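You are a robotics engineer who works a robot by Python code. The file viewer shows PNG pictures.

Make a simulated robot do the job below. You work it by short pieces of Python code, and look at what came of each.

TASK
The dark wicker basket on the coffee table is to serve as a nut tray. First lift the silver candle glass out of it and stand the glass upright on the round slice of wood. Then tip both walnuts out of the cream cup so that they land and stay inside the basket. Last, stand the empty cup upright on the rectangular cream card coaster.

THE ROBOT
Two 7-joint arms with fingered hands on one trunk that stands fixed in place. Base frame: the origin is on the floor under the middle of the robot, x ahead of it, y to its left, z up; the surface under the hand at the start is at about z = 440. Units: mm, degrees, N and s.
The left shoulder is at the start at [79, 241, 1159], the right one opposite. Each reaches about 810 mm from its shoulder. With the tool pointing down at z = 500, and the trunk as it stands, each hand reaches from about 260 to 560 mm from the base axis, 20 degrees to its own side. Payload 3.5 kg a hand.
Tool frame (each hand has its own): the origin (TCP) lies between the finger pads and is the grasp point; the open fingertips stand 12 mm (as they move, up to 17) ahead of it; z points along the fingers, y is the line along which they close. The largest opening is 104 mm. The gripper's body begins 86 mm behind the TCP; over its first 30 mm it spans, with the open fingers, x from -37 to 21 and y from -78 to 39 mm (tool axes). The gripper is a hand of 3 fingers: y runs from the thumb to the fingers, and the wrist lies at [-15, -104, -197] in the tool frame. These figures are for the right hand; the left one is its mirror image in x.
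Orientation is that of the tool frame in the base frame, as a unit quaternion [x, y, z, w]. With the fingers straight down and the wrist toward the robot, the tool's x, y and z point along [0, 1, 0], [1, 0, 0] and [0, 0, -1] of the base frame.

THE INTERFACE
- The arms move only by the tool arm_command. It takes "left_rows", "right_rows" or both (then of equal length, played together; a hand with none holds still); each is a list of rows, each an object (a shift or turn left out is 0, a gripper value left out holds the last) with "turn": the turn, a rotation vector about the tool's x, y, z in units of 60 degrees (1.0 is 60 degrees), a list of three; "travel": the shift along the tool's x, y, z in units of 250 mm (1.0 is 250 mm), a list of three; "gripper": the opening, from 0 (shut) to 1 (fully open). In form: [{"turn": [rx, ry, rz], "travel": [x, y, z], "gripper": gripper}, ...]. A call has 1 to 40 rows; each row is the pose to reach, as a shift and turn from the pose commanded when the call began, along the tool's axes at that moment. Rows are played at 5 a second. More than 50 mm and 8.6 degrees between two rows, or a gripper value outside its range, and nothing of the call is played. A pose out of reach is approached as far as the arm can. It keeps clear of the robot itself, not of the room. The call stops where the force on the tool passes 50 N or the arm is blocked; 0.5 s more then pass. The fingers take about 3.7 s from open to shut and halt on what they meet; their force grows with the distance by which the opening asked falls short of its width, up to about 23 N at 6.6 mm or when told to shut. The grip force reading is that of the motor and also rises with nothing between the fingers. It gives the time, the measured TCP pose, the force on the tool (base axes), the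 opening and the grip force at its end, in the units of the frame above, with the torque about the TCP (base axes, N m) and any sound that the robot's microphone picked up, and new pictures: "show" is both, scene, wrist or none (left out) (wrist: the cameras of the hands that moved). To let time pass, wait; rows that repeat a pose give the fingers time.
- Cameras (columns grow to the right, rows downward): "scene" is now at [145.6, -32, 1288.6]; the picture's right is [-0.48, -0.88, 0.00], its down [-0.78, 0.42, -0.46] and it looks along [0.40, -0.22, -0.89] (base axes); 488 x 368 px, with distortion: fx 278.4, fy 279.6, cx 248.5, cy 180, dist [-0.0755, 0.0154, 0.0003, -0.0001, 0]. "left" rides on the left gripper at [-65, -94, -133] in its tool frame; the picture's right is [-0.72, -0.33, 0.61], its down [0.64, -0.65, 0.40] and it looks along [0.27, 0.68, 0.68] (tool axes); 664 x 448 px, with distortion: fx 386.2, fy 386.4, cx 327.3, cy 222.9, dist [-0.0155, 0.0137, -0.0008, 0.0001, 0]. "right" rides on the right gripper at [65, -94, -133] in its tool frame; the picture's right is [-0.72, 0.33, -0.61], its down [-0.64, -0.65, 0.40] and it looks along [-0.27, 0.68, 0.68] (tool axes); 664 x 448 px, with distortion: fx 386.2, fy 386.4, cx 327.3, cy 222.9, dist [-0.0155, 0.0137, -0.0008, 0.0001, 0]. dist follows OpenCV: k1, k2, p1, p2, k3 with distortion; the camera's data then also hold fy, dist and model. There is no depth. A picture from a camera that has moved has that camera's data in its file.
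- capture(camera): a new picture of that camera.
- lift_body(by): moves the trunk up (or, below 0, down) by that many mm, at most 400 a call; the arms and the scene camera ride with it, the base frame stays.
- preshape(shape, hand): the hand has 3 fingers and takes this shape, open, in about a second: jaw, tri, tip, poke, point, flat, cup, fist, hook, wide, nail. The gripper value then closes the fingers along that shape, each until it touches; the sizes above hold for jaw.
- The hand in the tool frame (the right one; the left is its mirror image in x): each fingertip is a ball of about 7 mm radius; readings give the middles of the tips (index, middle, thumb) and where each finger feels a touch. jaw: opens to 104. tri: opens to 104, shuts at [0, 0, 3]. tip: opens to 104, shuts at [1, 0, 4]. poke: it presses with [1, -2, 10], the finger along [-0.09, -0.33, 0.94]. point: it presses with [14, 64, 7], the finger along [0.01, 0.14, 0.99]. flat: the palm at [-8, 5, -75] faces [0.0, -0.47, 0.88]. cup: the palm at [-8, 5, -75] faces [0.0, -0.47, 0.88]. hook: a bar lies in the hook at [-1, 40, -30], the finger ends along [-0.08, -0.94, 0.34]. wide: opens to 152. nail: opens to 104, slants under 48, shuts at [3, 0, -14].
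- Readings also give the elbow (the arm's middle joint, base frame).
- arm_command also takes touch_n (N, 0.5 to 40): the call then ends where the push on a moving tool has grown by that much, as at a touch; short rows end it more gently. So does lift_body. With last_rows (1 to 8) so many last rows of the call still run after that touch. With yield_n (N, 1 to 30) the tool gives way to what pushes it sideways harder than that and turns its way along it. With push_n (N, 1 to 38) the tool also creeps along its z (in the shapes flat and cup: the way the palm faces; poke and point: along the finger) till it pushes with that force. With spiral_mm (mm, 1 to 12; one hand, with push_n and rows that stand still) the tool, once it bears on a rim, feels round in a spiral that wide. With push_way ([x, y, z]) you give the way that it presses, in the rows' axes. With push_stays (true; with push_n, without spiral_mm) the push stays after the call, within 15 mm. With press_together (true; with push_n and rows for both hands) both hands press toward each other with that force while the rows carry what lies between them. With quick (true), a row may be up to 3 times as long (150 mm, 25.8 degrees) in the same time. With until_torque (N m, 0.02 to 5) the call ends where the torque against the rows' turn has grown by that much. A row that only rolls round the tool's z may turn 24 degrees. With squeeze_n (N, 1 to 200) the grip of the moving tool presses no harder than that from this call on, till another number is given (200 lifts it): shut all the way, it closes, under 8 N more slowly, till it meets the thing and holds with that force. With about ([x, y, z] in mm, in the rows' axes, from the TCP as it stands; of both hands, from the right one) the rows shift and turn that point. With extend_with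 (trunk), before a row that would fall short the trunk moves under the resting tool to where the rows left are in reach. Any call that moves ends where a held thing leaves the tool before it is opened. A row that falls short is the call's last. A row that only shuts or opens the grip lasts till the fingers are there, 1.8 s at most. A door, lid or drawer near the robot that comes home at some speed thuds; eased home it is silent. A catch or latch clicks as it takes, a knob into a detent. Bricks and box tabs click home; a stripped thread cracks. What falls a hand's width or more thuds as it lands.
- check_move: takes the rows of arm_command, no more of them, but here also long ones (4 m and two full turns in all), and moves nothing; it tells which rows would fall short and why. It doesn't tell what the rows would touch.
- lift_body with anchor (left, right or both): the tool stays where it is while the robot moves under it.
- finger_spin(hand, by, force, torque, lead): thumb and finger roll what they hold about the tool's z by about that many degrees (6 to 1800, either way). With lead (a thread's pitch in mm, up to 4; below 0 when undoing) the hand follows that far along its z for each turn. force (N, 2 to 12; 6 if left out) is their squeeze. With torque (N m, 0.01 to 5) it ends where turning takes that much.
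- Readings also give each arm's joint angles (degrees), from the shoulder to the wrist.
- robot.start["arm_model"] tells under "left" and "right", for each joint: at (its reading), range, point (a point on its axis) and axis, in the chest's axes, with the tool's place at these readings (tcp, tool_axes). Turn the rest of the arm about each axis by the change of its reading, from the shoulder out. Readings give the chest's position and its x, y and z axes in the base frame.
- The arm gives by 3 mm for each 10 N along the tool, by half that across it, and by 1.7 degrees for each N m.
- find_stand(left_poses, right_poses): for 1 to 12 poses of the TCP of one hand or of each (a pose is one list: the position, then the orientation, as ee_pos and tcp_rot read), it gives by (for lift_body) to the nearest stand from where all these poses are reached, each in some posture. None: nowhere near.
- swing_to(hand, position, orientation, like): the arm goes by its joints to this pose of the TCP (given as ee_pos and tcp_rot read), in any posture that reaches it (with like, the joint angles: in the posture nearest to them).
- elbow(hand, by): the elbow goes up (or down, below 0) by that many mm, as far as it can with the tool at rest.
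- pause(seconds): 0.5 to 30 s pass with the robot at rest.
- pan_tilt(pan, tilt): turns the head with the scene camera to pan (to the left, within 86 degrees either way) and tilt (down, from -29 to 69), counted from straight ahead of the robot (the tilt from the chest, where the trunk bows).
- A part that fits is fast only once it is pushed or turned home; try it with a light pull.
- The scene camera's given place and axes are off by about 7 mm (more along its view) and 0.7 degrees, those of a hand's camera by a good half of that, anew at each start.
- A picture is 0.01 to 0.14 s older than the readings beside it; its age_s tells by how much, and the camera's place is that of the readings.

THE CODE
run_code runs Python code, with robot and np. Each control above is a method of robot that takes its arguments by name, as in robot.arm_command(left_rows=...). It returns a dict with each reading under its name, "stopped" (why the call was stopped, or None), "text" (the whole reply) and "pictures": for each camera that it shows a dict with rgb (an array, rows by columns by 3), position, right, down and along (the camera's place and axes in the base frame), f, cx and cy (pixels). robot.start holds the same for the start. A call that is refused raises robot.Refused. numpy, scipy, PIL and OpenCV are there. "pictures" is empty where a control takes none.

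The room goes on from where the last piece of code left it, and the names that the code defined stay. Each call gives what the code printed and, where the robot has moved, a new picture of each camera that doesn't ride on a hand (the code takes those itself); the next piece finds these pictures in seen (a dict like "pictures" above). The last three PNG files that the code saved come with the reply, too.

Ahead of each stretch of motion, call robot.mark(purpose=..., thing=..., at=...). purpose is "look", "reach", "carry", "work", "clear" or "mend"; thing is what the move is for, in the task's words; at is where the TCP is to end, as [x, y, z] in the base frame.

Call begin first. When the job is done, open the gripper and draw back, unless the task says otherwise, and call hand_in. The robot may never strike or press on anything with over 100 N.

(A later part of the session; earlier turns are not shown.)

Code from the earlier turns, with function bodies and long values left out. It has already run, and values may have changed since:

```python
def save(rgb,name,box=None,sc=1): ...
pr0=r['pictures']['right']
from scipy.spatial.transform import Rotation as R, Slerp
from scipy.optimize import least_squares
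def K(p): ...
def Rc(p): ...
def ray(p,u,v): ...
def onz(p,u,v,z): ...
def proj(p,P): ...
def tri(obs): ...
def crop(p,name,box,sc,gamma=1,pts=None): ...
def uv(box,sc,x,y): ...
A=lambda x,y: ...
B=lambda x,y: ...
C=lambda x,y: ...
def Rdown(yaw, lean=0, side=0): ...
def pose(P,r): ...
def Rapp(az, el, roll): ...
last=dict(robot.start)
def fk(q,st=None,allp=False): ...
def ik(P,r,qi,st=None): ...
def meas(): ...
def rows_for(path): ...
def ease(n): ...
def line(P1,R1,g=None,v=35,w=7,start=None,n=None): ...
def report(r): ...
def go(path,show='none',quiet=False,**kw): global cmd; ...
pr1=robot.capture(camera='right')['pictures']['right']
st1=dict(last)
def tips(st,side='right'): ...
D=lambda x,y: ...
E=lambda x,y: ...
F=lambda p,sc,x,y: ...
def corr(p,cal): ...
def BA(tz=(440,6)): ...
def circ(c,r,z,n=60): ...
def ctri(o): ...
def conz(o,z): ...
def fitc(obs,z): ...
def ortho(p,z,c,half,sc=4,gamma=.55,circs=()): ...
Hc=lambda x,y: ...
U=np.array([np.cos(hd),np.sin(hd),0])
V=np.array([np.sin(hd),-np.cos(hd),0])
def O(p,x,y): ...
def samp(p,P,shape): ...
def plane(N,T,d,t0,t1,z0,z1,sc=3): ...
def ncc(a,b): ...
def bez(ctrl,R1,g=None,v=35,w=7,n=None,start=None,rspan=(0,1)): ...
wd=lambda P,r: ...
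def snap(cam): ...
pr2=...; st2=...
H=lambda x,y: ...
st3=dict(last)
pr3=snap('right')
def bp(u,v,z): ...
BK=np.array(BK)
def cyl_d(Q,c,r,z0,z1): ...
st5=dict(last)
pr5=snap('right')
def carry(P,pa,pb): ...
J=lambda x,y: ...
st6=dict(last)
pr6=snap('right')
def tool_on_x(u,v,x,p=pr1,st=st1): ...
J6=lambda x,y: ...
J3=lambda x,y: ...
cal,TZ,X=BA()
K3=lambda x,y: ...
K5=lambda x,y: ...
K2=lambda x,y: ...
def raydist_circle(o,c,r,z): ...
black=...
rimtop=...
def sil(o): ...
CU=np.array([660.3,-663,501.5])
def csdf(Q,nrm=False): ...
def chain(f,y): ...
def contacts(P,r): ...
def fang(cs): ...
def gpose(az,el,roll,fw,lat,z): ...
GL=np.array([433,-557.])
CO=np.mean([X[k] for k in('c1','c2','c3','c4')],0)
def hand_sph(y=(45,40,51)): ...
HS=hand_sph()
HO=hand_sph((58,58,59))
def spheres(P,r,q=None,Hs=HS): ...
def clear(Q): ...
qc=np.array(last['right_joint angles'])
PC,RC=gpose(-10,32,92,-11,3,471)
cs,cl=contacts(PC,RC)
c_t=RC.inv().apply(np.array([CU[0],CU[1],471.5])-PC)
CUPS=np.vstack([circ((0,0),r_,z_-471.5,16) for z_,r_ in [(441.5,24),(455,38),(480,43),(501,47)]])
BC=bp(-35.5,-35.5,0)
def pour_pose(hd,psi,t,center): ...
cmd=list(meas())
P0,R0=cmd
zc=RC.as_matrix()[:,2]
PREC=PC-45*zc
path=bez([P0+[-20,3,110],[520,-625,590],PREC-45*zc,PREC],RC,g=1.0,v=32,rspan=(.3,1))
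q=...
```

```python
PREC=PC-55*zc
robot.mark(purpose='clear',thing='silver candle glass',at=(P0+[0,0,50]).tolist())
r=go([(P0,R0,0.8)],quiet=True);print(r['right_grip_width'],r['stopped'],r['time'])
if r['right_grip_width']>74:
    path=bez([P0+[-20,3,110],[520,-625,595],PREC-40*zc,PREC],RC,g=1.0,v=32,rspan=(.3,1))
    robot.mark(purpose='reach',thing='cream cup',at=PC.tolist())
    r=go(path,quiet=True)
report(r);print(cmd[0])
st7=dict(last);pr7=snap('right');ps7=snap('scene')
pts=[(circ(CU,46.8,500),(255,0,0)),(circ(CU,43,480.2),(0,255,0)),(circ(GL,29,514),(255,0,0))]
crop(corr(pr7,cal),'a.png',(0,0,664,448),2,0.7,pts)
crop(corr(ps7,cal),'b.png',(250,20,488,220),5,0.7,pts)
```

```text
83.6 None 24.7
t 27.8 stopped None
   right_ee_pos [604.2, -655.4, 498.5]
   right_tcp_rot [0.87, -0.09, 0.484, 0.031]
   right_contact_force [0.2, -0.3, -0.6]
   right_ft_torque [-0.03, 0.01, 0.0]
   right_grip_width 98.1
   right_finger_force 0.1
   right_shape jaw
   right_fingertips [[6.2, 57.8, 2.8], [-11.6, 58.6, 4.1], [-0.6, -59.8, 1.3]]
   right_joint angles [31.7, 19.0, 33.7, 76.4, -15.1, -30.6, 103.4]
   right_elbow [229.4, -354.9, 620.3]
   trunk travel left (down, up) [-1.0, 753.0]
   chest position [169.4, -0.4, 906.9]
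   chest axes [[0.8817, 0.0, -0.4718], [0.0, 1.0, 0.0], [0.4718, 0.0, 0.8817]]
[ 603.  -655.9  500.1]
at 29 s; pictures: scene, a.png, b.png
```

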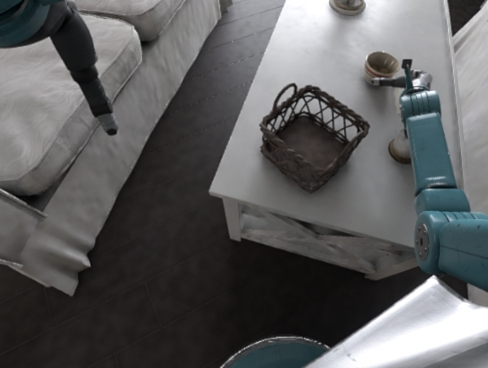

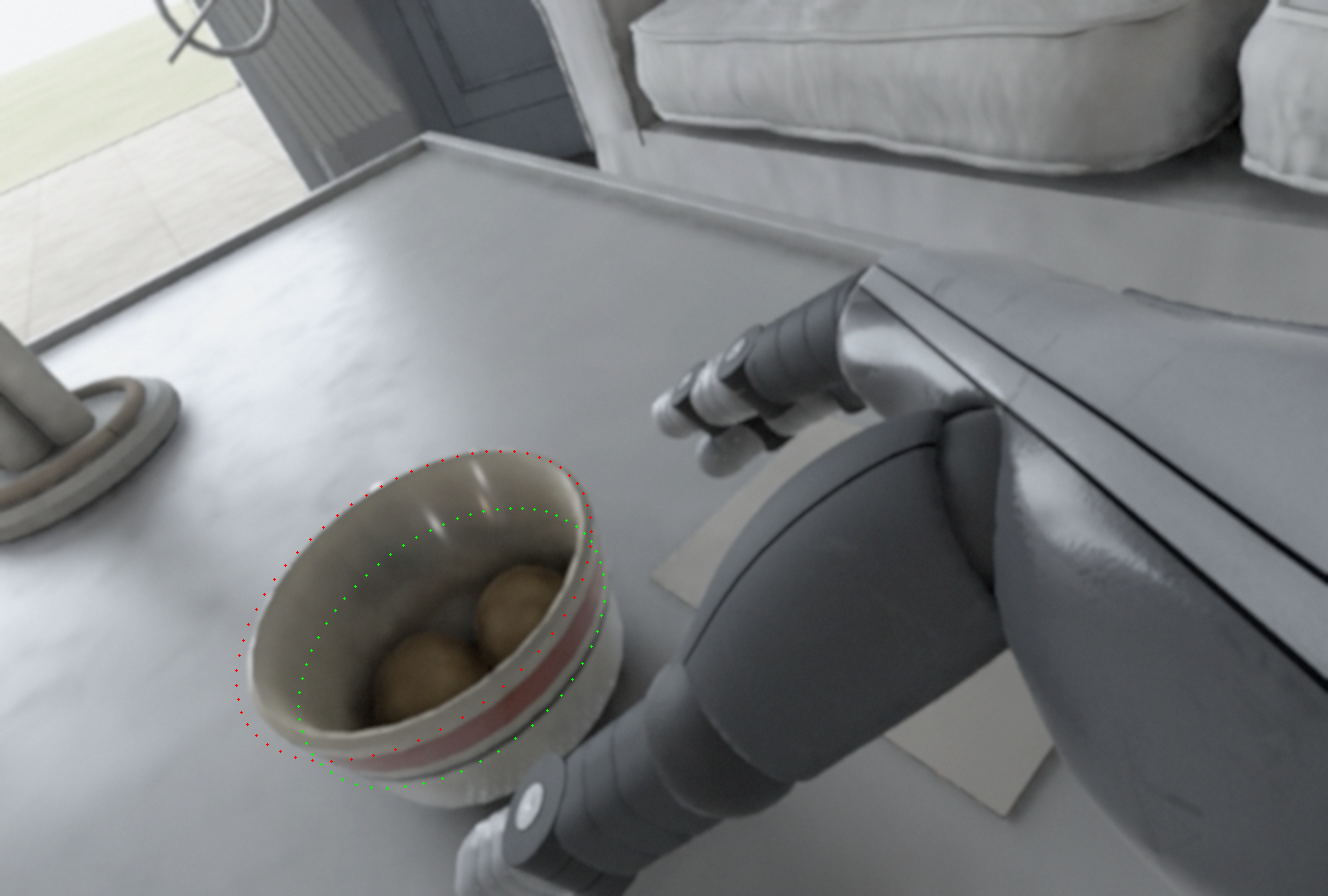

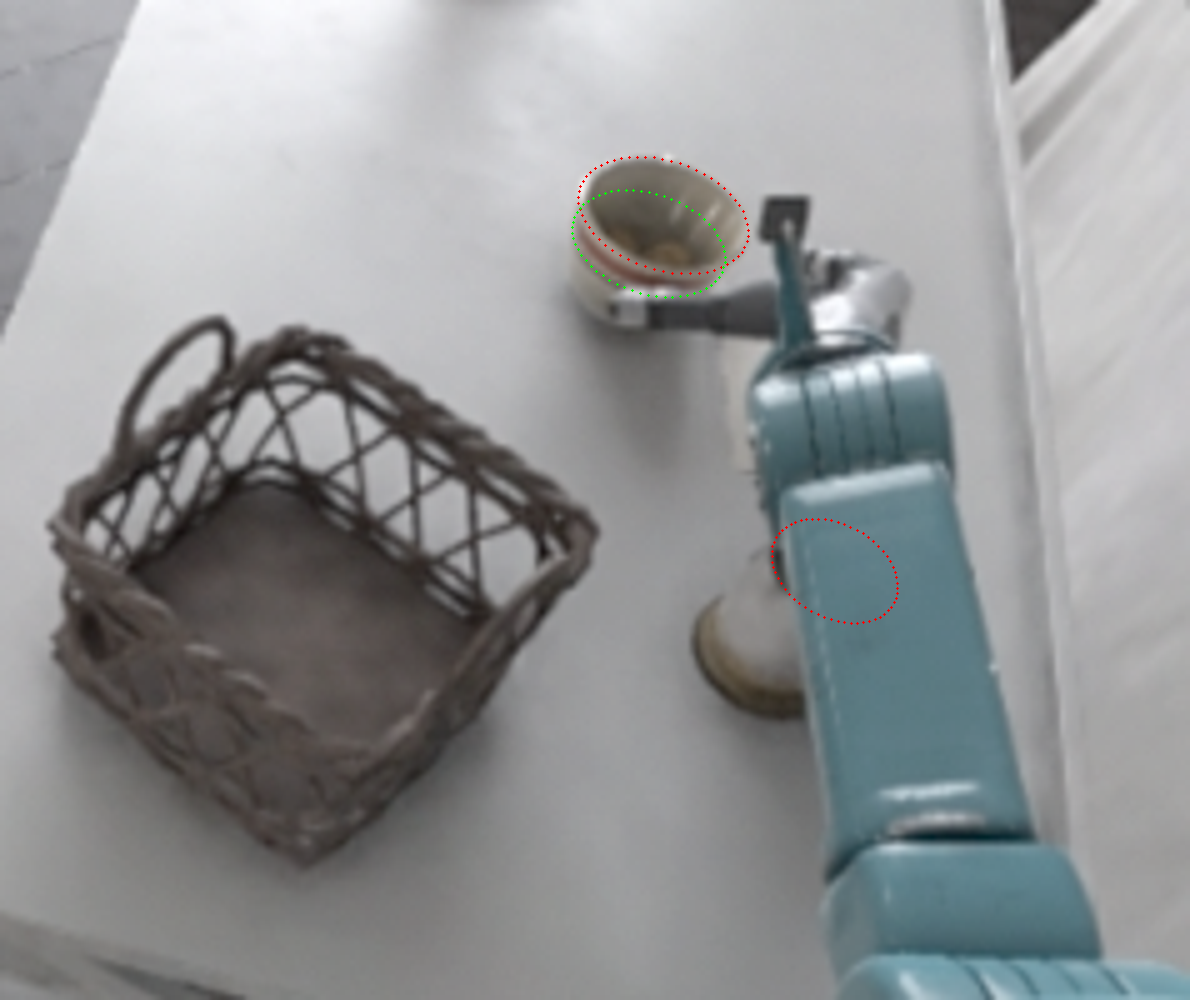

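```python
crop(pr7,'a.png',(110,215,325,415),5.5,0.7)
L=[(pr0,robot.start),(pr1,st1),(pr2,st2),(pr3,st3),(pr5,st5),(pr6,st6),(pr7,st7)]
ct=np.array([R.from_quat(st['right_tcp_rot']).inv().apply(p_['position']-st['right_ee_pos']) for p_,st in L]);print(ct,ct.mean(0))
```

```text
[[  65.4  -94.9 -130.8]
 [  65.8  -94.1 -132.5]
 [  64.2  -95.1 -133.6]
 [  64.   -94.3 -134.9]
 [  65.7  -96.1 -131.7]
 [  63.5  -94.1 -131.3]
 [  63.1  -94.1 -133.5]] [  64.5  -94.7 -132.6]
at 29 s; pictures: a.png
```

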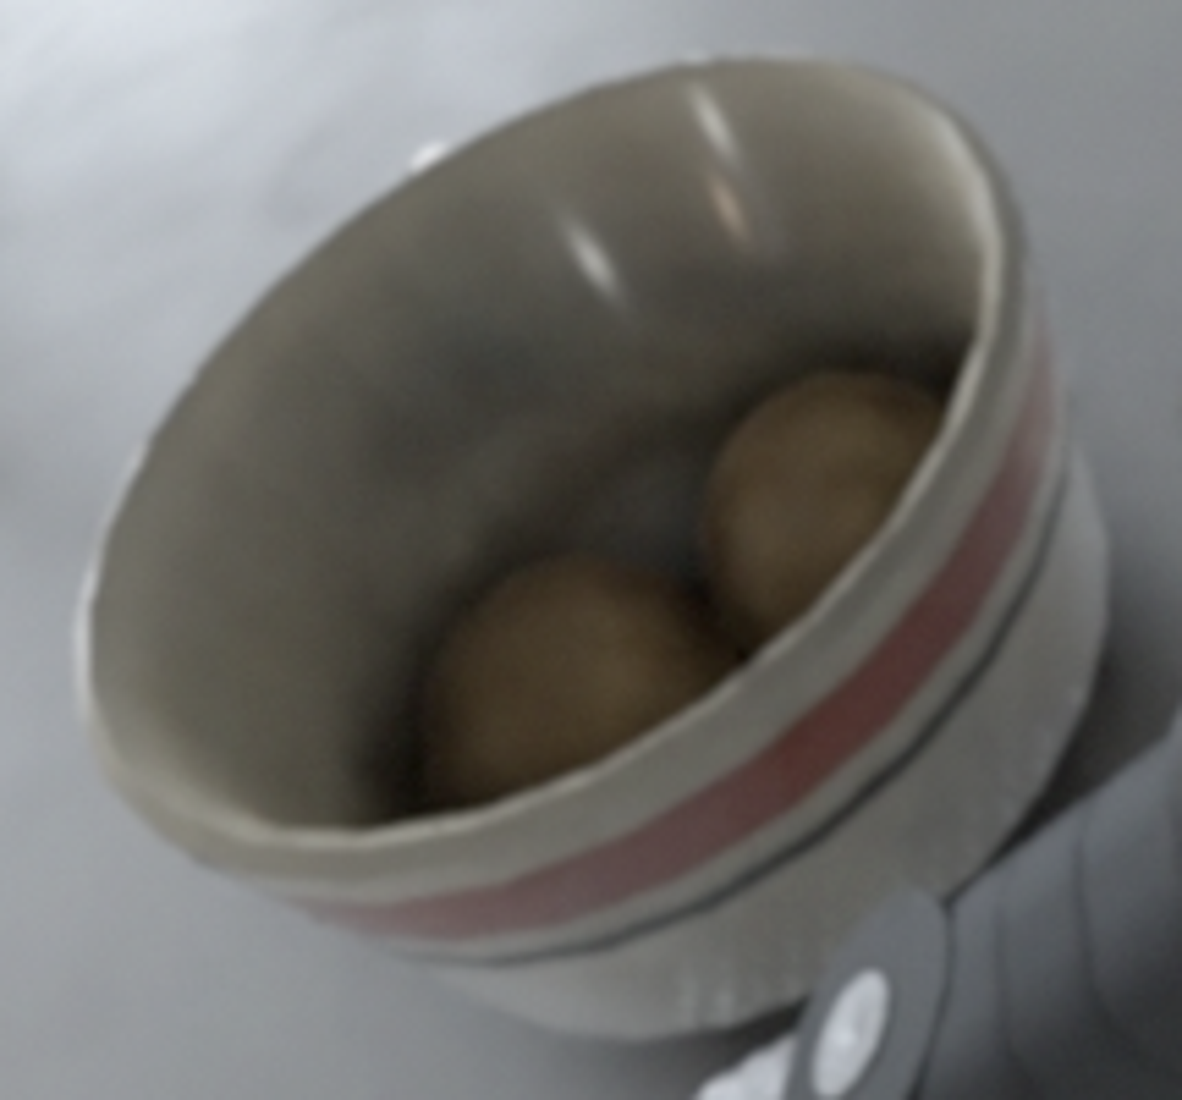

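```python
K7=lambda x,y:(pr7,*uv((110,215),5.5,x,y))
bl7=[K7(420,957),K7(500,963),K7(600,945),K7(720,893),K7(850,805),K7(970,680),K7(1040,565)]
rt7=[K7(88,650),K7(140,465),K7(270,300),K7(450,155),K7(620,78),K7(790,60),K7(935,110),K7(990,260),K7(950,420),K7(850,575),K7(730,690),K7(570,785),K7(370,838),K7(230,825),K7(125,760)]
s=least_squares(lambda x:[raydist_circle(o,x,x[3],x[2]-21.1) for o in bl7]+[raydist_circle(o,x,44.5,x[2]) for o in rt7],[662,-664,501,43],diff_step=1e-4);print(s.x,np.abs(s.fun).max());c7=s.x
s=least_squares(lambda x:[raydist_circle(o,x,x[2],x[3]) for o in black+bl7]+[raydist_circle(o,x,x[4],x[5]) for o in rimtop+rt7],[662,-664,42,478,45,500],diff_step=1e-4);print(s.x,np.abs(s.fun).max())
s=least_squares(lambda x:[raydist_circle(o,x,x[3],501.3-21.1) for o in bl7]+[raydist_circle(o,x,x[2],501.3) for o in rt7],[662,-664,44,43],diff_step=1e-4);print(s.x,np.abs(s.fun).max())
Pm,Rm=meas();Pcam=pr7['position']-Rm.apply([64.8,-94.4,-132.8]);print('tcp by cam',Pcam,'reading',Pm,'cmd',cmd[0],np.degrees((cmd[1].inv()*Rm).as_rotvec()))
print(conz(F(pr7,2,650,576),443.5),X['c2'],conz(F(pr7,2,1005,817),443.5),X['c1'])
q,e=ik(PC,RC,np.array(last['right_joint angles']));print(q,clear(spheres(PC,RC,q,HO)))
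```

```text
[ 662.1 -667.2  498.4   43.9] 1.204548726085456
[ 660.6 -665.5   43.   478.7   44.   500.1] 1.6449283514963728
[ 659.3 -664.5   43.5   42.6] 1.2382736733492465
tcp by cam [ 602.7 -655.4  497.4] reading [ 604.2 -655.4  498.5] cmd [ 603.  -655.9  500.1] [0.4 0.  0. ]
[ 622.6 -705.5  443.5] [ 621.  -703.   443.8] [ 531.5 -630.3  443.5] [ 531.  -630.4  443.3]
[ 45.   19.   35.2  56.5 -26.8 -20.9 106.5] (21, 16, 10)
at 29 s; pictures: none, as the robot has not moved
```

```python
CU=np.array([660.5,-665.3,500.3])
PC,RC=gpose(-10,32,92,-10.5,3,471)
cmd=[np.array([603,-655.4,498.]),cmd[1]]
robot.mark(purpose='reach',thing='cream cup',at=PC.tolist())
r=go(line(PC,RC,n=7),touch_n=2.5,quiet=True);report(r);print(PC)
st8=dict(last);pr8=snap('right');ps8=snap('scene')
print('tcp by cam',pr8['position']-meas()[1].apply([64.8,-94.4,-132.8]))
pts=[(circ(CU,44,500.1),(255,0,0)),(circ(CU,43,478.7),(0,255,0)),(circ(GL,29,514),(255,0,0))]
crop(corr(pr8,cal),'a.png',(0,0,664,448),2,0.7,pts)
crop(corr(ps8,cal),'b.png',(320,30,460,180),7,0.7,pts)
print(tips(st8),np.hypot(*(tips(st8)-CU)[:,:2].T))
```

```text
t 31.6 stopped None
   right_ee_pos [650.4, -666.2, 471.3]
   right_tcp_rot [0.87, -0.09, 0.484, 0.031]
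   right_contact_force [-0.4, -0.1, -0.5]
   right_ft_torque [0.01, 0.01, 0.02]
   right_grip_width 98.1
   right_finger_force 0.2
   right_shape jaw
   right_fingertips [[6.2, 57.8, 2.8], [-11.6, 58.6, 4.1], [-0.6, -59.8, 1.3]]
   right_joint angles [45.4, 19.7, 35.2, 55.5, -25.6, -20.4, 105.4]
   right_elbow [294.5, -359.6, 637.3]
   trunk travel left (down, up) [-1.0, 753.0]
   chest position [169.5, -0.4, 906.9]
   chest axes [[0.8817, 0.0, -0.4719], [0.0, 1.0, 0.0], [0.4719, 0.0, 0.8817]]
[ 649.6 -666.4  471. ]
tcp by cam [ 650.5 -668.2  471.7]
Traceback (most recent call last):
  File "code36", line 10, in <module>
    crop(corr(pr8,cal),'a.png',(0,0,664,448),2,0.7,pts)
    ~~~~^^^^^^^^^^^^^^^^^^^^^^^^^^^^^^^^^^^^^^^^^^^^^^^
  File "code2", line 28, in crop
    cv2.circle(im,(int((q[0]+.5-box[0])*sc),int((q[1]+.5-box[1])*sc)),1,c,-1)
    ~~~~~~~~~~^^^^^^^^^^^^^^^^^^^^^^^^^^^^^^^^^^^^^^^^^^^^^^^^^^^^^^^^^^^^^^^
cv2.error: OpenCV(4.12.0) :-1: error: (-5:Bad argument) in function 'circle'
> Overload resolution failed:
>  - Can't parse 'center'. Sequence item with index 0 has a wrong type
>  - Can't parse 'center'. Sequence item with index 0 has a wrong type
at 32 s; pictures: scene
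```

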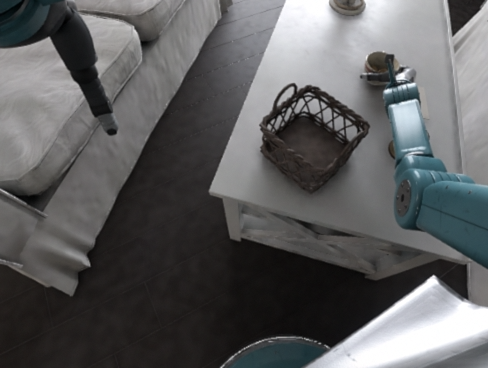

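```python
pts=pts[:2]
crop(corr(pr8,cal),'a.png',(0,0,664,448),2,0.7,pts)
crop(corr(ps8,cal),'b.png',(320,30,460,180),7,0.7,pts)
print(tips(st8),np.hypot(*(tips(st8)-CU)[:,:2].T))
```

```text
[[ 645.2 -724.1  473.2]
 [ 636.9 -722.8  457.4]
 [ 662.3 -607.6  472.1]] [60.8 62.2 57.7]
at 32 s; pictures: a.png, b.png
```

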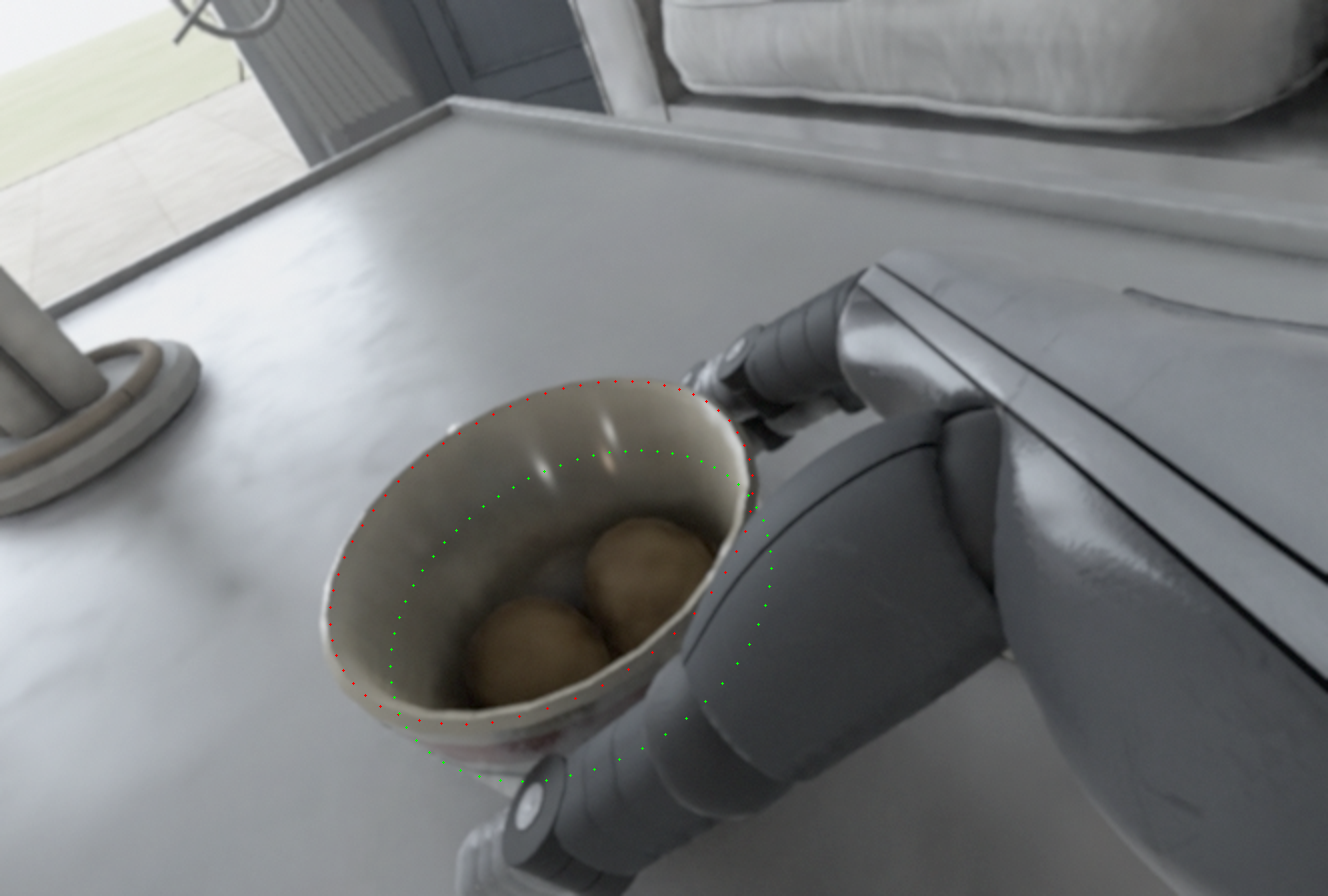

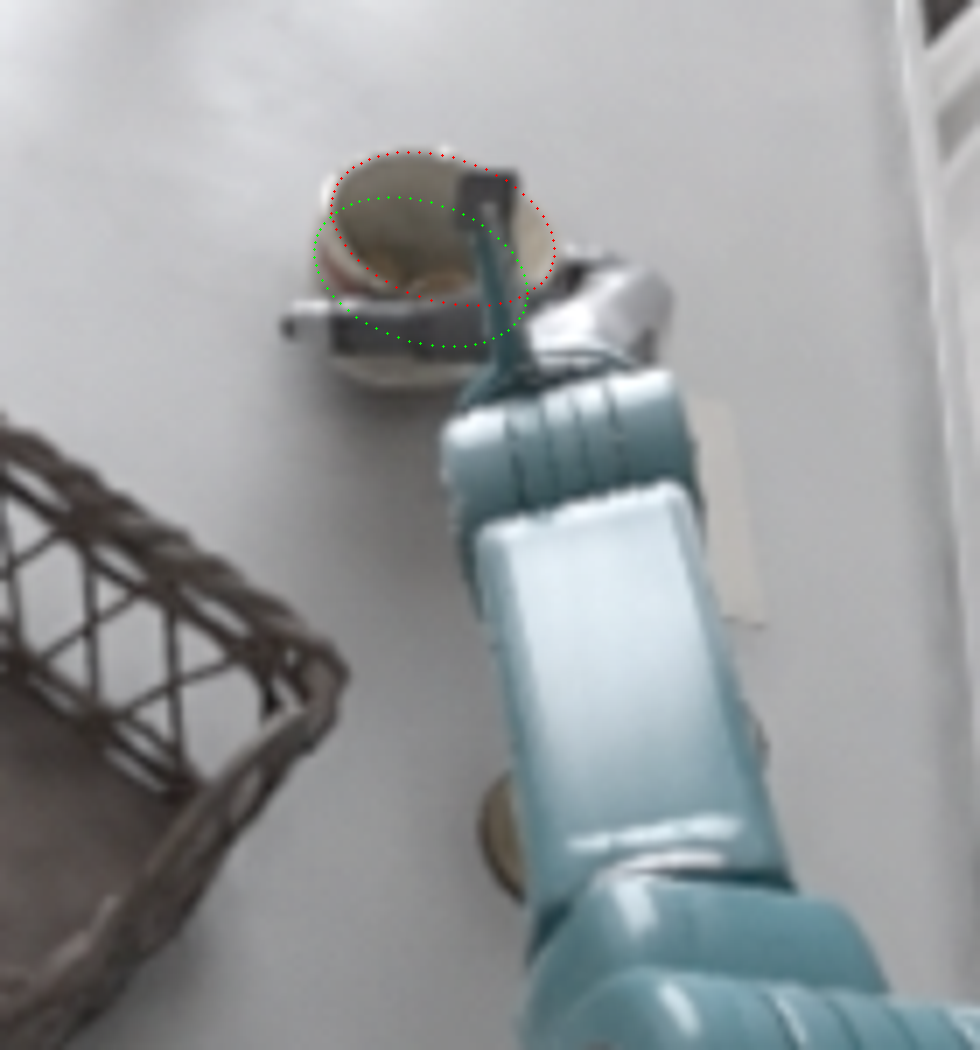

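```python
robot.mark(purpose='reach',thing='cream cup',at=PC.tolist())
r=go([(cmd[0],cmd[1],0.0)],squeeze_n=12,quiet=True);report(r)
st9=dict(last);pr9=snap('right');ps9=snap('scene')
crop(corr(pr9,cal),'a.png',(0,0,664,448),2,0.7,pts)
crop(corr(ps9,cal),'b.png',(320,30,460,180),7,0.7,pts)
print(tips(st9),np.hypot(*(tips(st9)-CU)[:,:2].T))
```

```text
t 34.8 stopped None
   right_ee_pos [650.2, -666.2, 471.1]
   right_tcp_rot [0.87, -0.09, 0.484, 0.031]
   right_contact_force [-0.2, -0.2, 0.1]
   right_mean force [-0.18, -0.12, -0.01]
   right_ft_torque [-0.04, 0.01, -0.01]
   right_grip_width 79.1
   right_finger_force 11.7
   right_shape jaw
   right_fingertips [[6.2, 42.7, 4.3], [-11.3, 40.7, 3.8], [0.2, -49.2, 3.2]]
   right_touch [[6.8, 38.2, 4.2], [-9.8, 35.3, 4.2], [1.7, -43.1, -1.2]]
   right_joint angles [45.4, 19.6, 35.2, 55.5, -25.6, -20.4, 105.4]
   right_elbow [294.5, -359.6, 637.3]
   trunk travel left (down, up) [-1.0, 753.0]
   chest position [169.5, -0.5, 906.9]
   chest axes [[0.8816, 0.0, -0.4719], [0.0, 1.0, 0.0001], [0.4719, -0.0001, 0.8816]]
[[ 649.  -709.5  472.7]
 [ 640.  -705.3  458.2]
 [ 662.2 -618.4  471.2]] [45.7 44.9 47. ]
at 35 s; pictures: scene, a.png, b.png
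```

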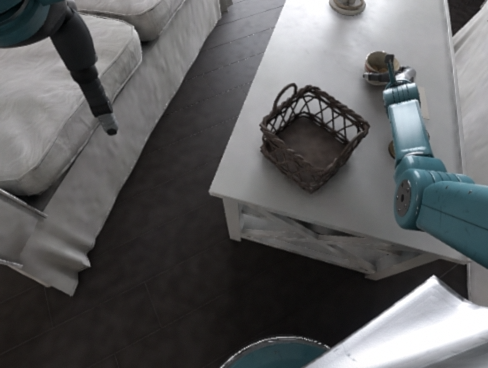

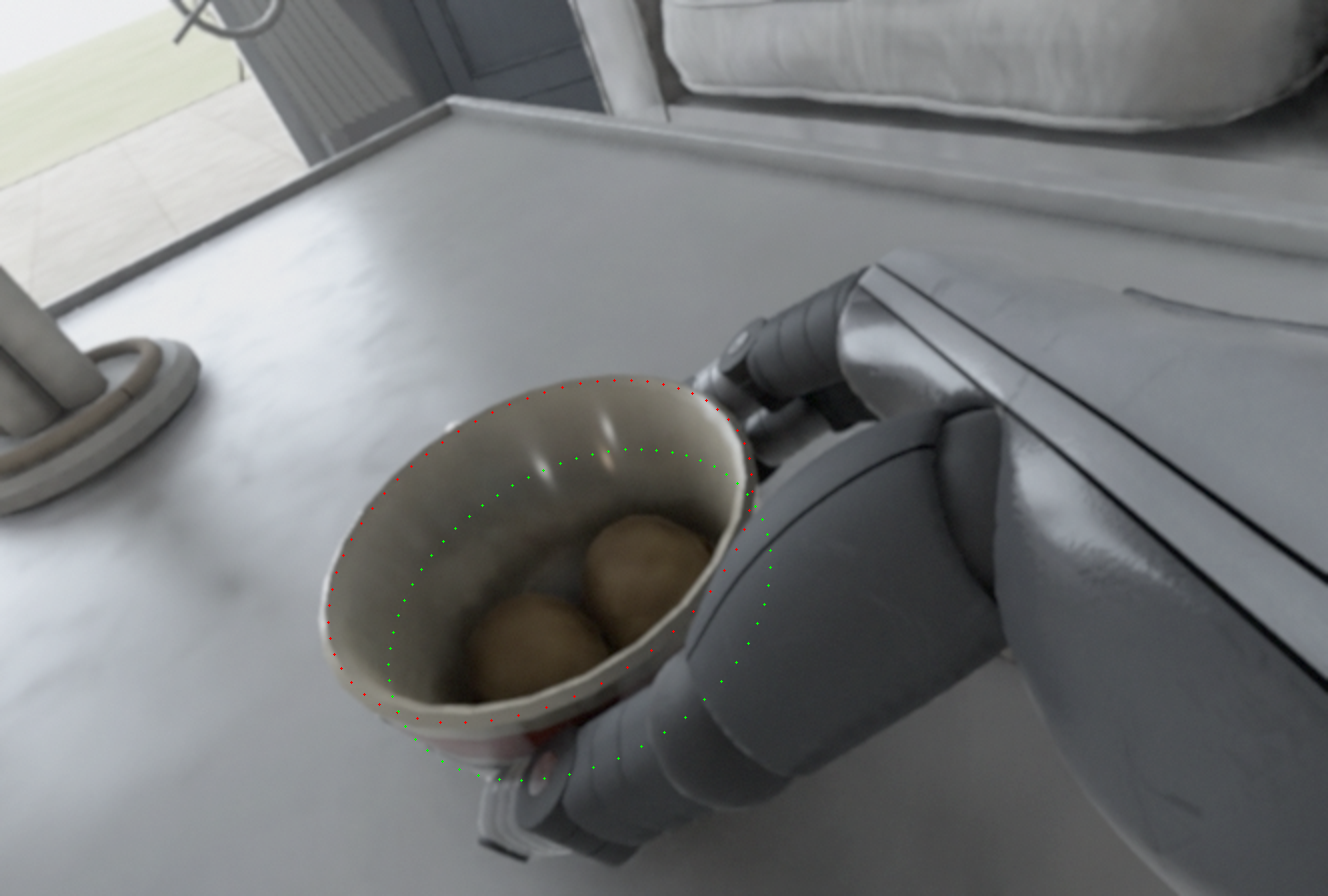

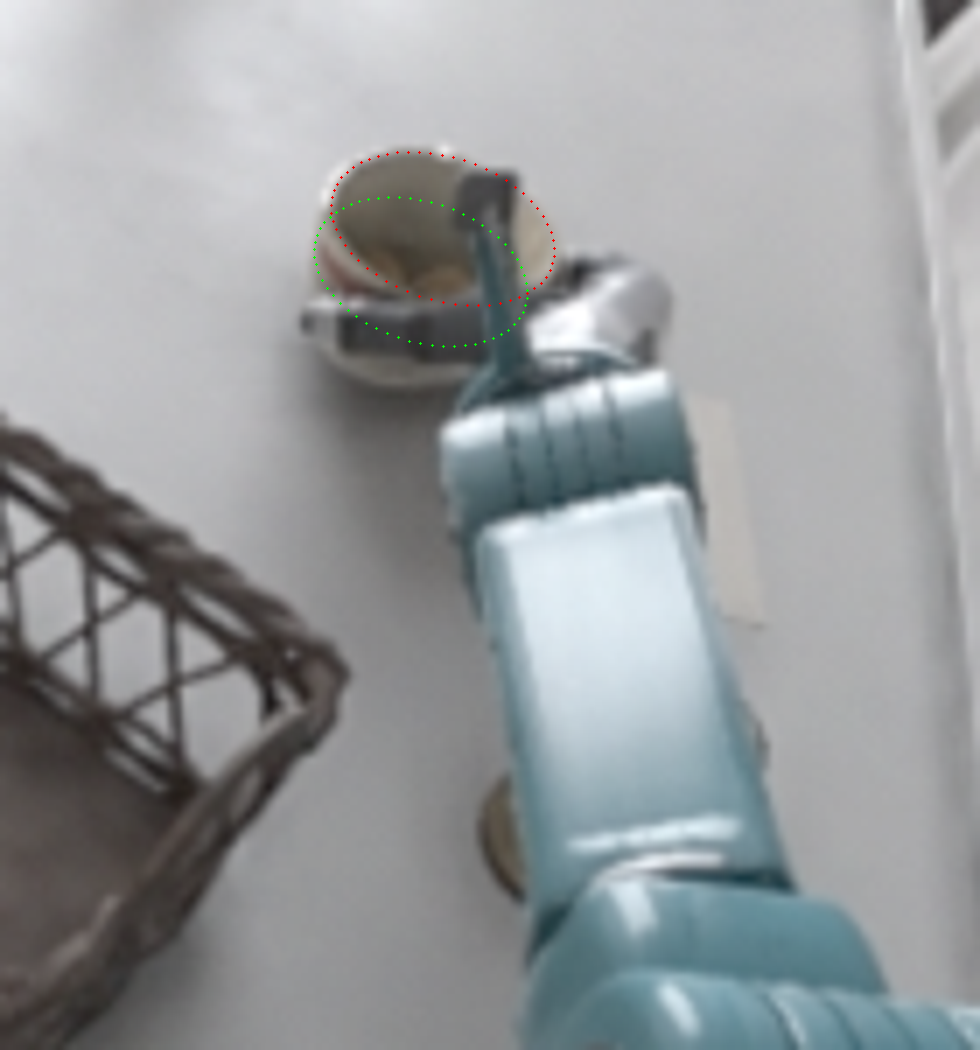

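```python
cmd=[np.array([650.2,-666.7,471.3]),RC]
c_t=RC.inv().apply(np.array([661.3,-665.5,471.5])-cmd[0]);print(c_t)
HS=hand_sph((43,41,49))
def pour_keys(hd,psi,ts):
    d=np.array([np.cos(np.radians(hd)),np.sin(np.radians(hd)),0]);o=[]
    for t_ in ts:
        z=np.interp(t_,[0,20,45,70,90,105,130],[625,621,608,592,584,583,586]);b=np.interp(t_,[0,45,80,130],[50,42,36,26])
        o.append(pour_pose(hd,psi,t_,BC-b*d+[0,0,z]))
    return o
for hd,psi in [(60,20),(65,30),(75,10),(75,20),(85,5),(85,15),(95,5)]:
    ks=pour_keys(hd,psi,range(0,131,10))
    pth=[(cmd[0]+[-10,20,100],RC,None),(np.array([600,-520,630.]),R.from_euler('z',(hd-psi+10)/2,degrees=True)*RC,None)]+[(P,r,None) for P,r,_ in ks]
    q=np.array(last['right_joint angles'])
    for P,r,_ in pth[:2]: q,e=ik(P,r,q)
    cl=[]
    for P,r,cq in ks: q,e=ik(P,r,q);cl.append(min(clear(np.vstack([spheres(P,r,q,HS),cq]))))
    print(hd,psi,min(round(wd(P,r)) for P,r,_ in pth),cl,q,robot.check_move(right_rows=rows_for(pth))['text'].split('\n')[0])
```

```text
[ 5.7 -3.3  9. ]
60 20 242 [20, 20, 19, 17, 15, 14, 13, 13, 14, 16, 18, 19, 19, 19] [  41.9   22.4  -43.7  102.9  -64.7 -113.    17.1] every row is in reach
65 30 240 [23, 23, 22, 19, 17, 16, 14, 13, 13, 14, 16, 17, 17, 10] [  33.8   26.4  -43.7  107.6  -72.  -102.3   24.1] every row is in reach
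75 10 272 [29, 27, 26, 22, 19, 16, 14, 13, 14, 15, 16, 17, 18, 19] [  44.6   30.9  -49.7  110.8  -51.5 -113.    14.8] every row is in reach
75 20 257 [29, 28, 26, 22, 19, 16, 13, 12, 12, 12, 14, 15, 16, 17] [  35.2   30.5  -44.8  113.1  -62.4 -102.2   18.7] every row is in reach
85 5 284 [35, 34, 32, 29, 25, 22, 19, 17, 16, 15, 17, 16, 17, 21] [  43.6   35.   -50.3  115.5  -46.8 -109.    12.5] every row is in reach
85 15 269 [34, 32, 30, 26, 22, 19, 17, 15, 13, 13, 14, 15, 15, 16] [ 30.7  32.5 -40.7 118.1 -59.3 -94.4  14.6] every row is in reach
95 5 282 [40, 41, 39, 36, 32, 28, 23, 18, 15, 14, 16, 16, 16, 19] [ 31.8  34.7 -39.8 121.1 -51.  -93.5   7.2] every row is in reach
at 35 s; pictures: scene
```

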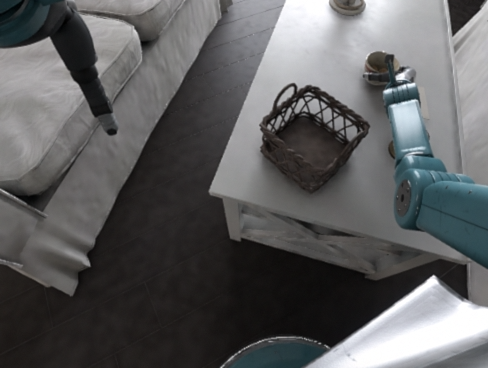

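```python
HD,PSI=75,15
ks=pour_keys(HD,PSI,[0])
robot.mark(purpose='carry',thing='cream cup',at=ks[0][0].tolist())
r=go(line(cmd[0]+[0,2,35],RC,n=4),quiet=True);report(r)
st10=dict(last);pr10=snap('right')
crop(corr(pr10,cal),'a.png',(0,0,664,448),2,0.7,[(np.array([carry(x,pr9,pr10) for x in circ(CU,44,500.1)]),(255,0,0))])
```

```text
t 35.9 stopped None
   right_ee_pos [651.9, -663.4, 507.4]
   right_tcp_rot [0.87, -0.091, 0.483, 0.031]
   right_contact_force [0.9, 0.6, -2.2]
   right_ft_torque [-0.02, 0.05, 0.04]
   right_grip_width 78.7
   right_finger_force 12.3
   right_shape jaw
   right_fingertips [[6.2, 42.7, 4.3], [-11.3, 40.7, 3.8], [0.2, -49.2, 3.2]]
   right_touch [[7.0, 39.0, 4.4], [-11.6, 36.7, 4.1], [0.7, -43.5, -0.5]]
   right_joint angles [42.1, 21.1, 31.5, 65.7, -19.3, -29.3, 103.8]
   right_elbow [278.5, -362.9, 634.8]
   trunk travel left (down, up) [-1.0, 753.0]
   chest position [169.5, -0.5, 906.9]
   chest axes [[0.8817, 0.0001, -0.4719], [0.0, 1.0, 0.0001], [0.4719, -0.0001, 0.8817]]
at 36 s; pictures: scene, a.png
```

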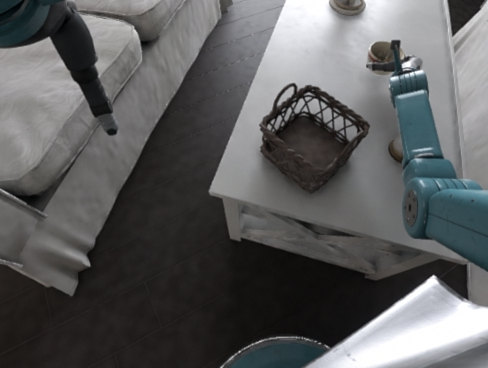

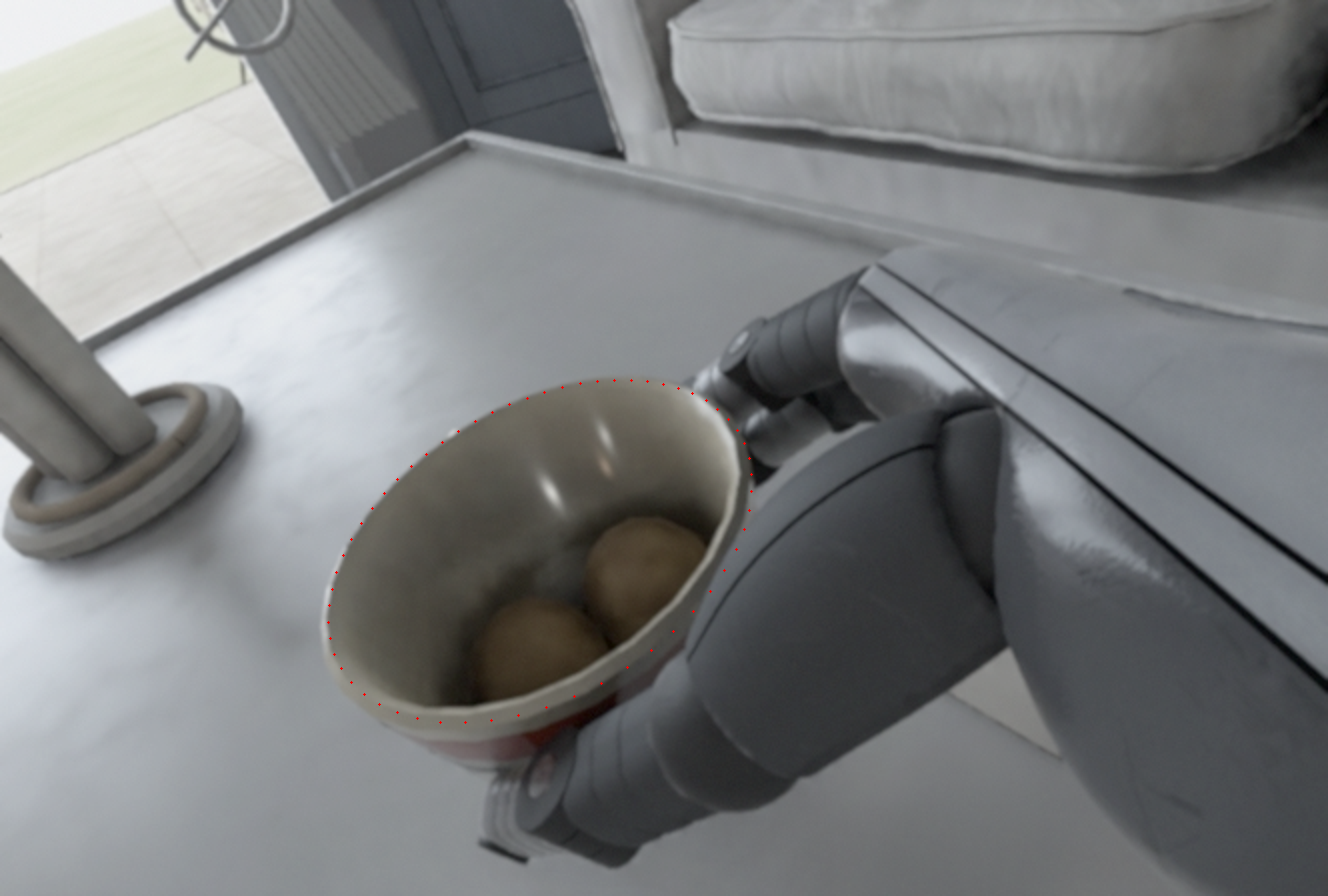

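```python
Pe,Re,_=ks[0];P0=cmd[0]
path=bez([P0+[0,15,110],Pe+[35,-130,12],Pe],Re,v=32,w=6.5,rspan=(.08,1))
q=np.array(last['right_joint angles']);cl=[]
for P,r,g in path:
    q,e=ik(P,r,q);cq=np.c_[P+r.apply(c_t)+CUPS,np.zeros(len(CUPS))];cl.append((round(wd(P,r)),min(clear(np.vstack([spheres(P,r,q,HS),cq])))))
ck=robot.check_move(right_rows=rows_for(path+[(P,r,None) for P,r,_ in pour_keys(HD,PSI,range(10,131,10))]))['text'];print(len(path),cl,ck)
if ck.startswith('every row') and min(c[1] for c in cl)>20:
    robot.mark(purpose='carry',thing='cream cup',at=Pe.tolist())
    r=go(path,quiet=True);report(r);print(cmd[0])
    st11=dict(last);pr11=snap('right');ps11=snap('scene')
    crop(corr(pr11,cal),'a.png',(0,0,664,448),2,0.7,[(np.array([carry(x,pr9,pr11) for x in circ(CU,44,500.1)]),(255,0,0))])
    crop(corr(ps11,cal),'b.png',(250,20,488,220),5,0.7,[(BK[4:600:5],(255,0,0))])
```

```text
19 [(516, 37), (512, 43), (504, 49), (492, 62), (477, 80), (460, 97), (442, 114), (425, 123), (409, 109), (396, 92), (385, 74), (377, 57), (370, 45), (365, 42), (362, 41), (360, 38), (358, 33), (358, 30), (357, 29)] every row is in reach
right fingertips at the last pose, as now bent (base frame): [[587.0, -369.0, 599.0], [581.0, -373.0, 614.0], [497.0, -361.0, 584.0]]
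t 40.1 stopped None
   right_ee_pos [534.8, -403.1, 624.9]
   right_tcp_rot [0.764, 0.427, 0.414, -0.25]
   right_contact_force [-0.7, -0.3, -1.0]
   right_ft_torque [-0.01, 0.01, 0.0]
   right_grip_width 78.2
   right_finger_force 11.8
   right_shape jaw
   right_fingertips [[5.1, 42.7, 3.5], [-11.3, 40.7, 3.8], [0.2, -49.2, 3.2]]
   right_touch [[5.6, 37.6, 3.3], [-10.6, 36.4, 4.4], [1.1, -44.5, -1.0]]
   right_joint angles [-25.8, 59.0, 33.7, 115.5, 100.7, -17.2, 29.0]
   right_elbow [85.6, -507.7, 794.2]
   trunk travel left (down, up) [-1.0, 753.0]
   chest position [169.6, -0.5, 906.8]
   chest axes [[0.8816, 0.0001, -0.472], [0.0, 1.0, 0.0001], [0.472, -0.0001, 0.8816]]
[ 534.3 -403.1  624.8]
at 40 s; pictures: scene, a.png, b.png
```

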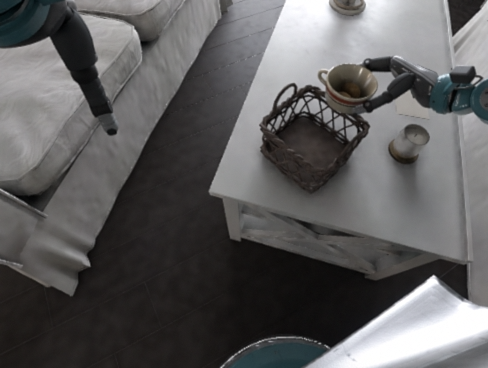

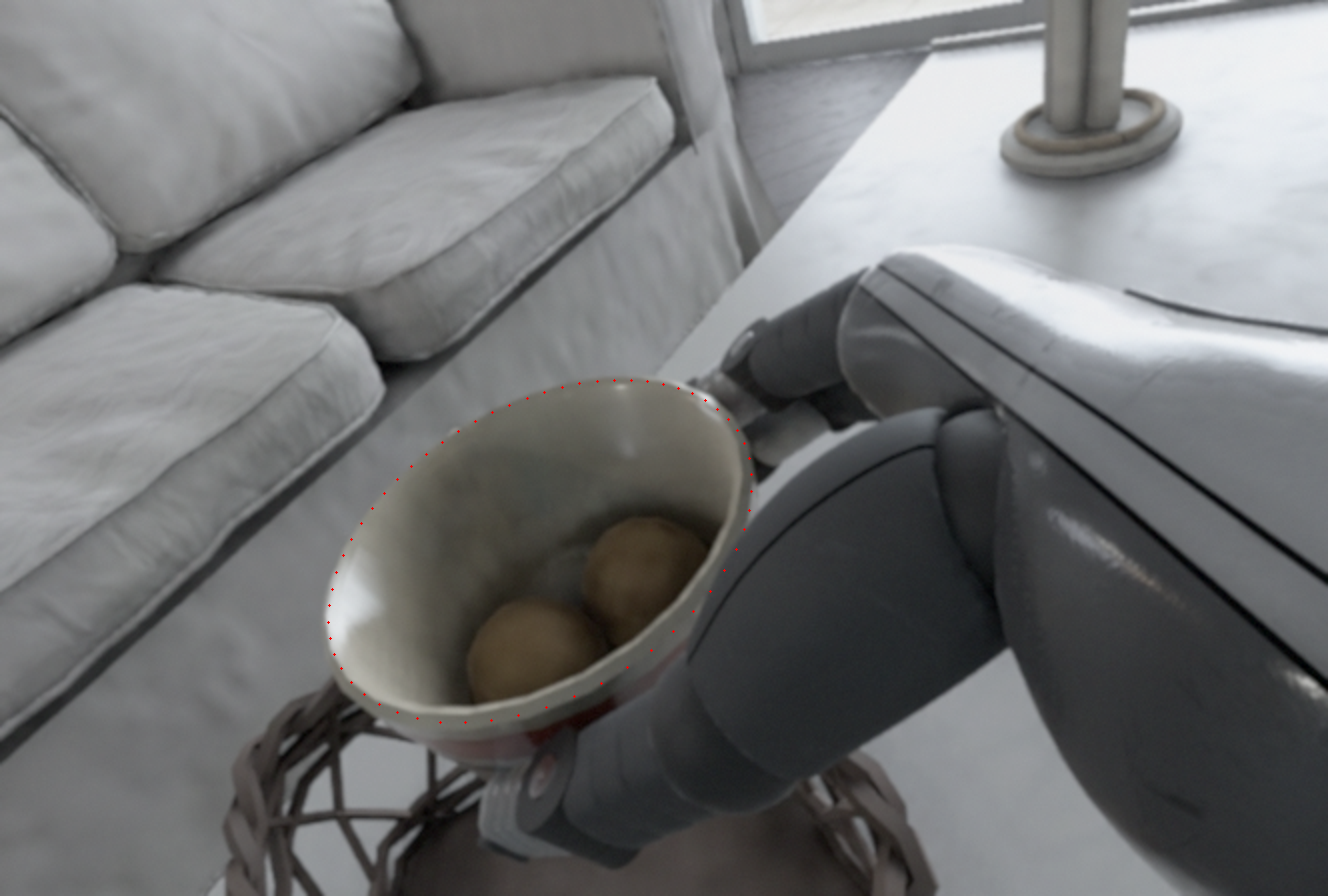

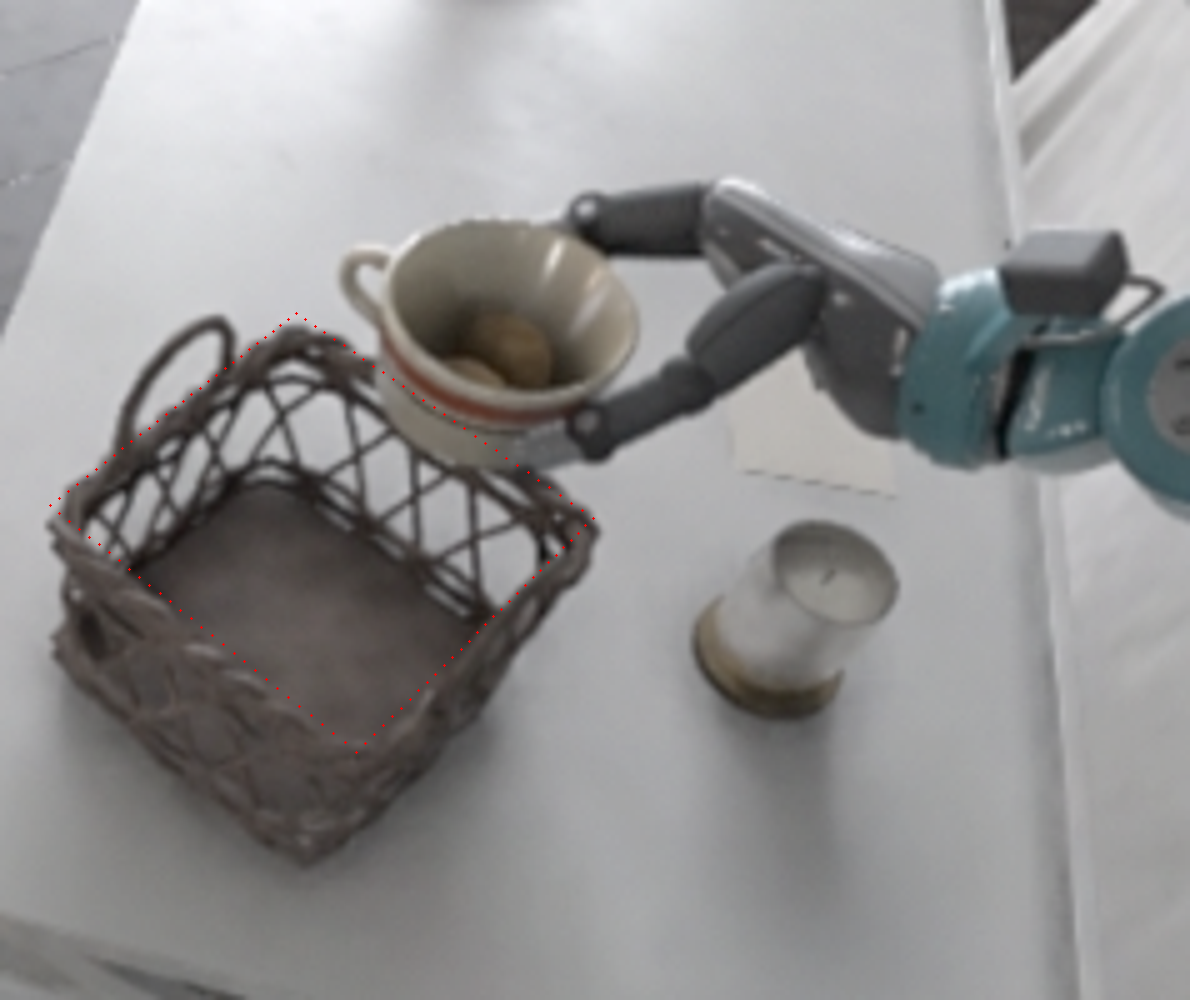

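```python
M_=lambda x,y:(ps11,*uv((250,20),5,x,y))
cc=cmd[0]+cmd[1].apply(c_t);print(cc)
for z in (640,647,654):
    h=conz(M_(342,262),z)-cc;print(z,h,np.hypot(*h[:2]),np.degrees(np.arctan2(h[1],h[0])))
print(ctri([F(pr7,2,376,486),C(738,60),B(875,212)])[0]-CU)
HA=np.array([(50,30),(62,30),(70,22),(68,10),(58,-2),(44,-12)])
H_t=np.vstack([cmd[1].inv().apply(np.c_[HA[:,0]*np.cos(a),HA[:,0]*np.sin(a),HA[:,1]])+c_t for a in np.radians([33,48])])
ts=np.arange(0,131,10);q=np.array(last['right_joint angles'])
for t_,(P,r,cq) in zip(ts,pour_keys(HD,PSI,ts)):
    q,e=ik(P,r,q);hq=np.c_[P+r.apply(H_t),np.full(12,3)];lip=cq[48:][cq[48:,2].argmin(),:3]
    print(t_,P,clear(hq)[0],clear(cq)[0],clear(spheres(P,r,q,HS))[0],'lip',round((lip-BC)@U),round((lip-BC)@V),round(lip[2]))
print(robot.check_move(right_rows=rows_for([(P,r,None) for P,r,_ in pour_keys(HD,PSI,range(5,131,5))]))['text'])
```

```text
[ 536.9 -392.3  625. ]
640 [57.  32.5 15. ] 65.63595093247292 29.727785881496363
647 [51.2 38.5 22. ] 64.11330089498485 36.95564426647775
654 [45.5 44.5 29. ] 63.65019246601738 44.41025867203572
[ 33.6 -36.7  -2.3]
0 [ 534.3 -403.1  624.8] 56 29 30 lip 19 56 654
10 [ 534.8 -401.3  624.7] 47 28 28 lip 7 1 644
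20 [ 535.4 -399.1  624.6] 41 27 26 lip 9 -3 633
30 [ 536.  -396.6  621.2] 34 25 22 lip 11 -6 618
40 [ 536.8 -393.8  617.6] 29 23 18 lip 11 -7 603
50 [ 537.6 -390.8  613.2] 30 21 16 lip 11 -7 588
60 [ 538.4 -387.7  608. ] 30 20 14 lip 10 -5 573
70 [ 539.3 -384.3  602.4] 24 20 13 lip 8 -2 558
80 [ 540.2 -380.9  599. ] 20 18 13 lip 6 2 547
90 [ 541.3 -377.1  595.2] 16 18 14 lip 3 7 537
100 [ 542.3 -373.2  594.4] 14 18 15 lip 0 13 532
110 [ 543.3 -369.5  594.2] 11 17 17 lip -4 19 530
120 [ 544.3 -365.8  594.6] 7 19 18 lip -8 25 530
130 [ 545.2 -362.4  594.7] 5 23 19 lip -12 32 531
every row is in reach
right fingertips at the last pose, as now bent (base frame): [[587.0, -369.0, 600.0], [581.0, -373.0, 614.0], [497.0, -361.0, 584.0]]
at 40 s; pictures: scene
```

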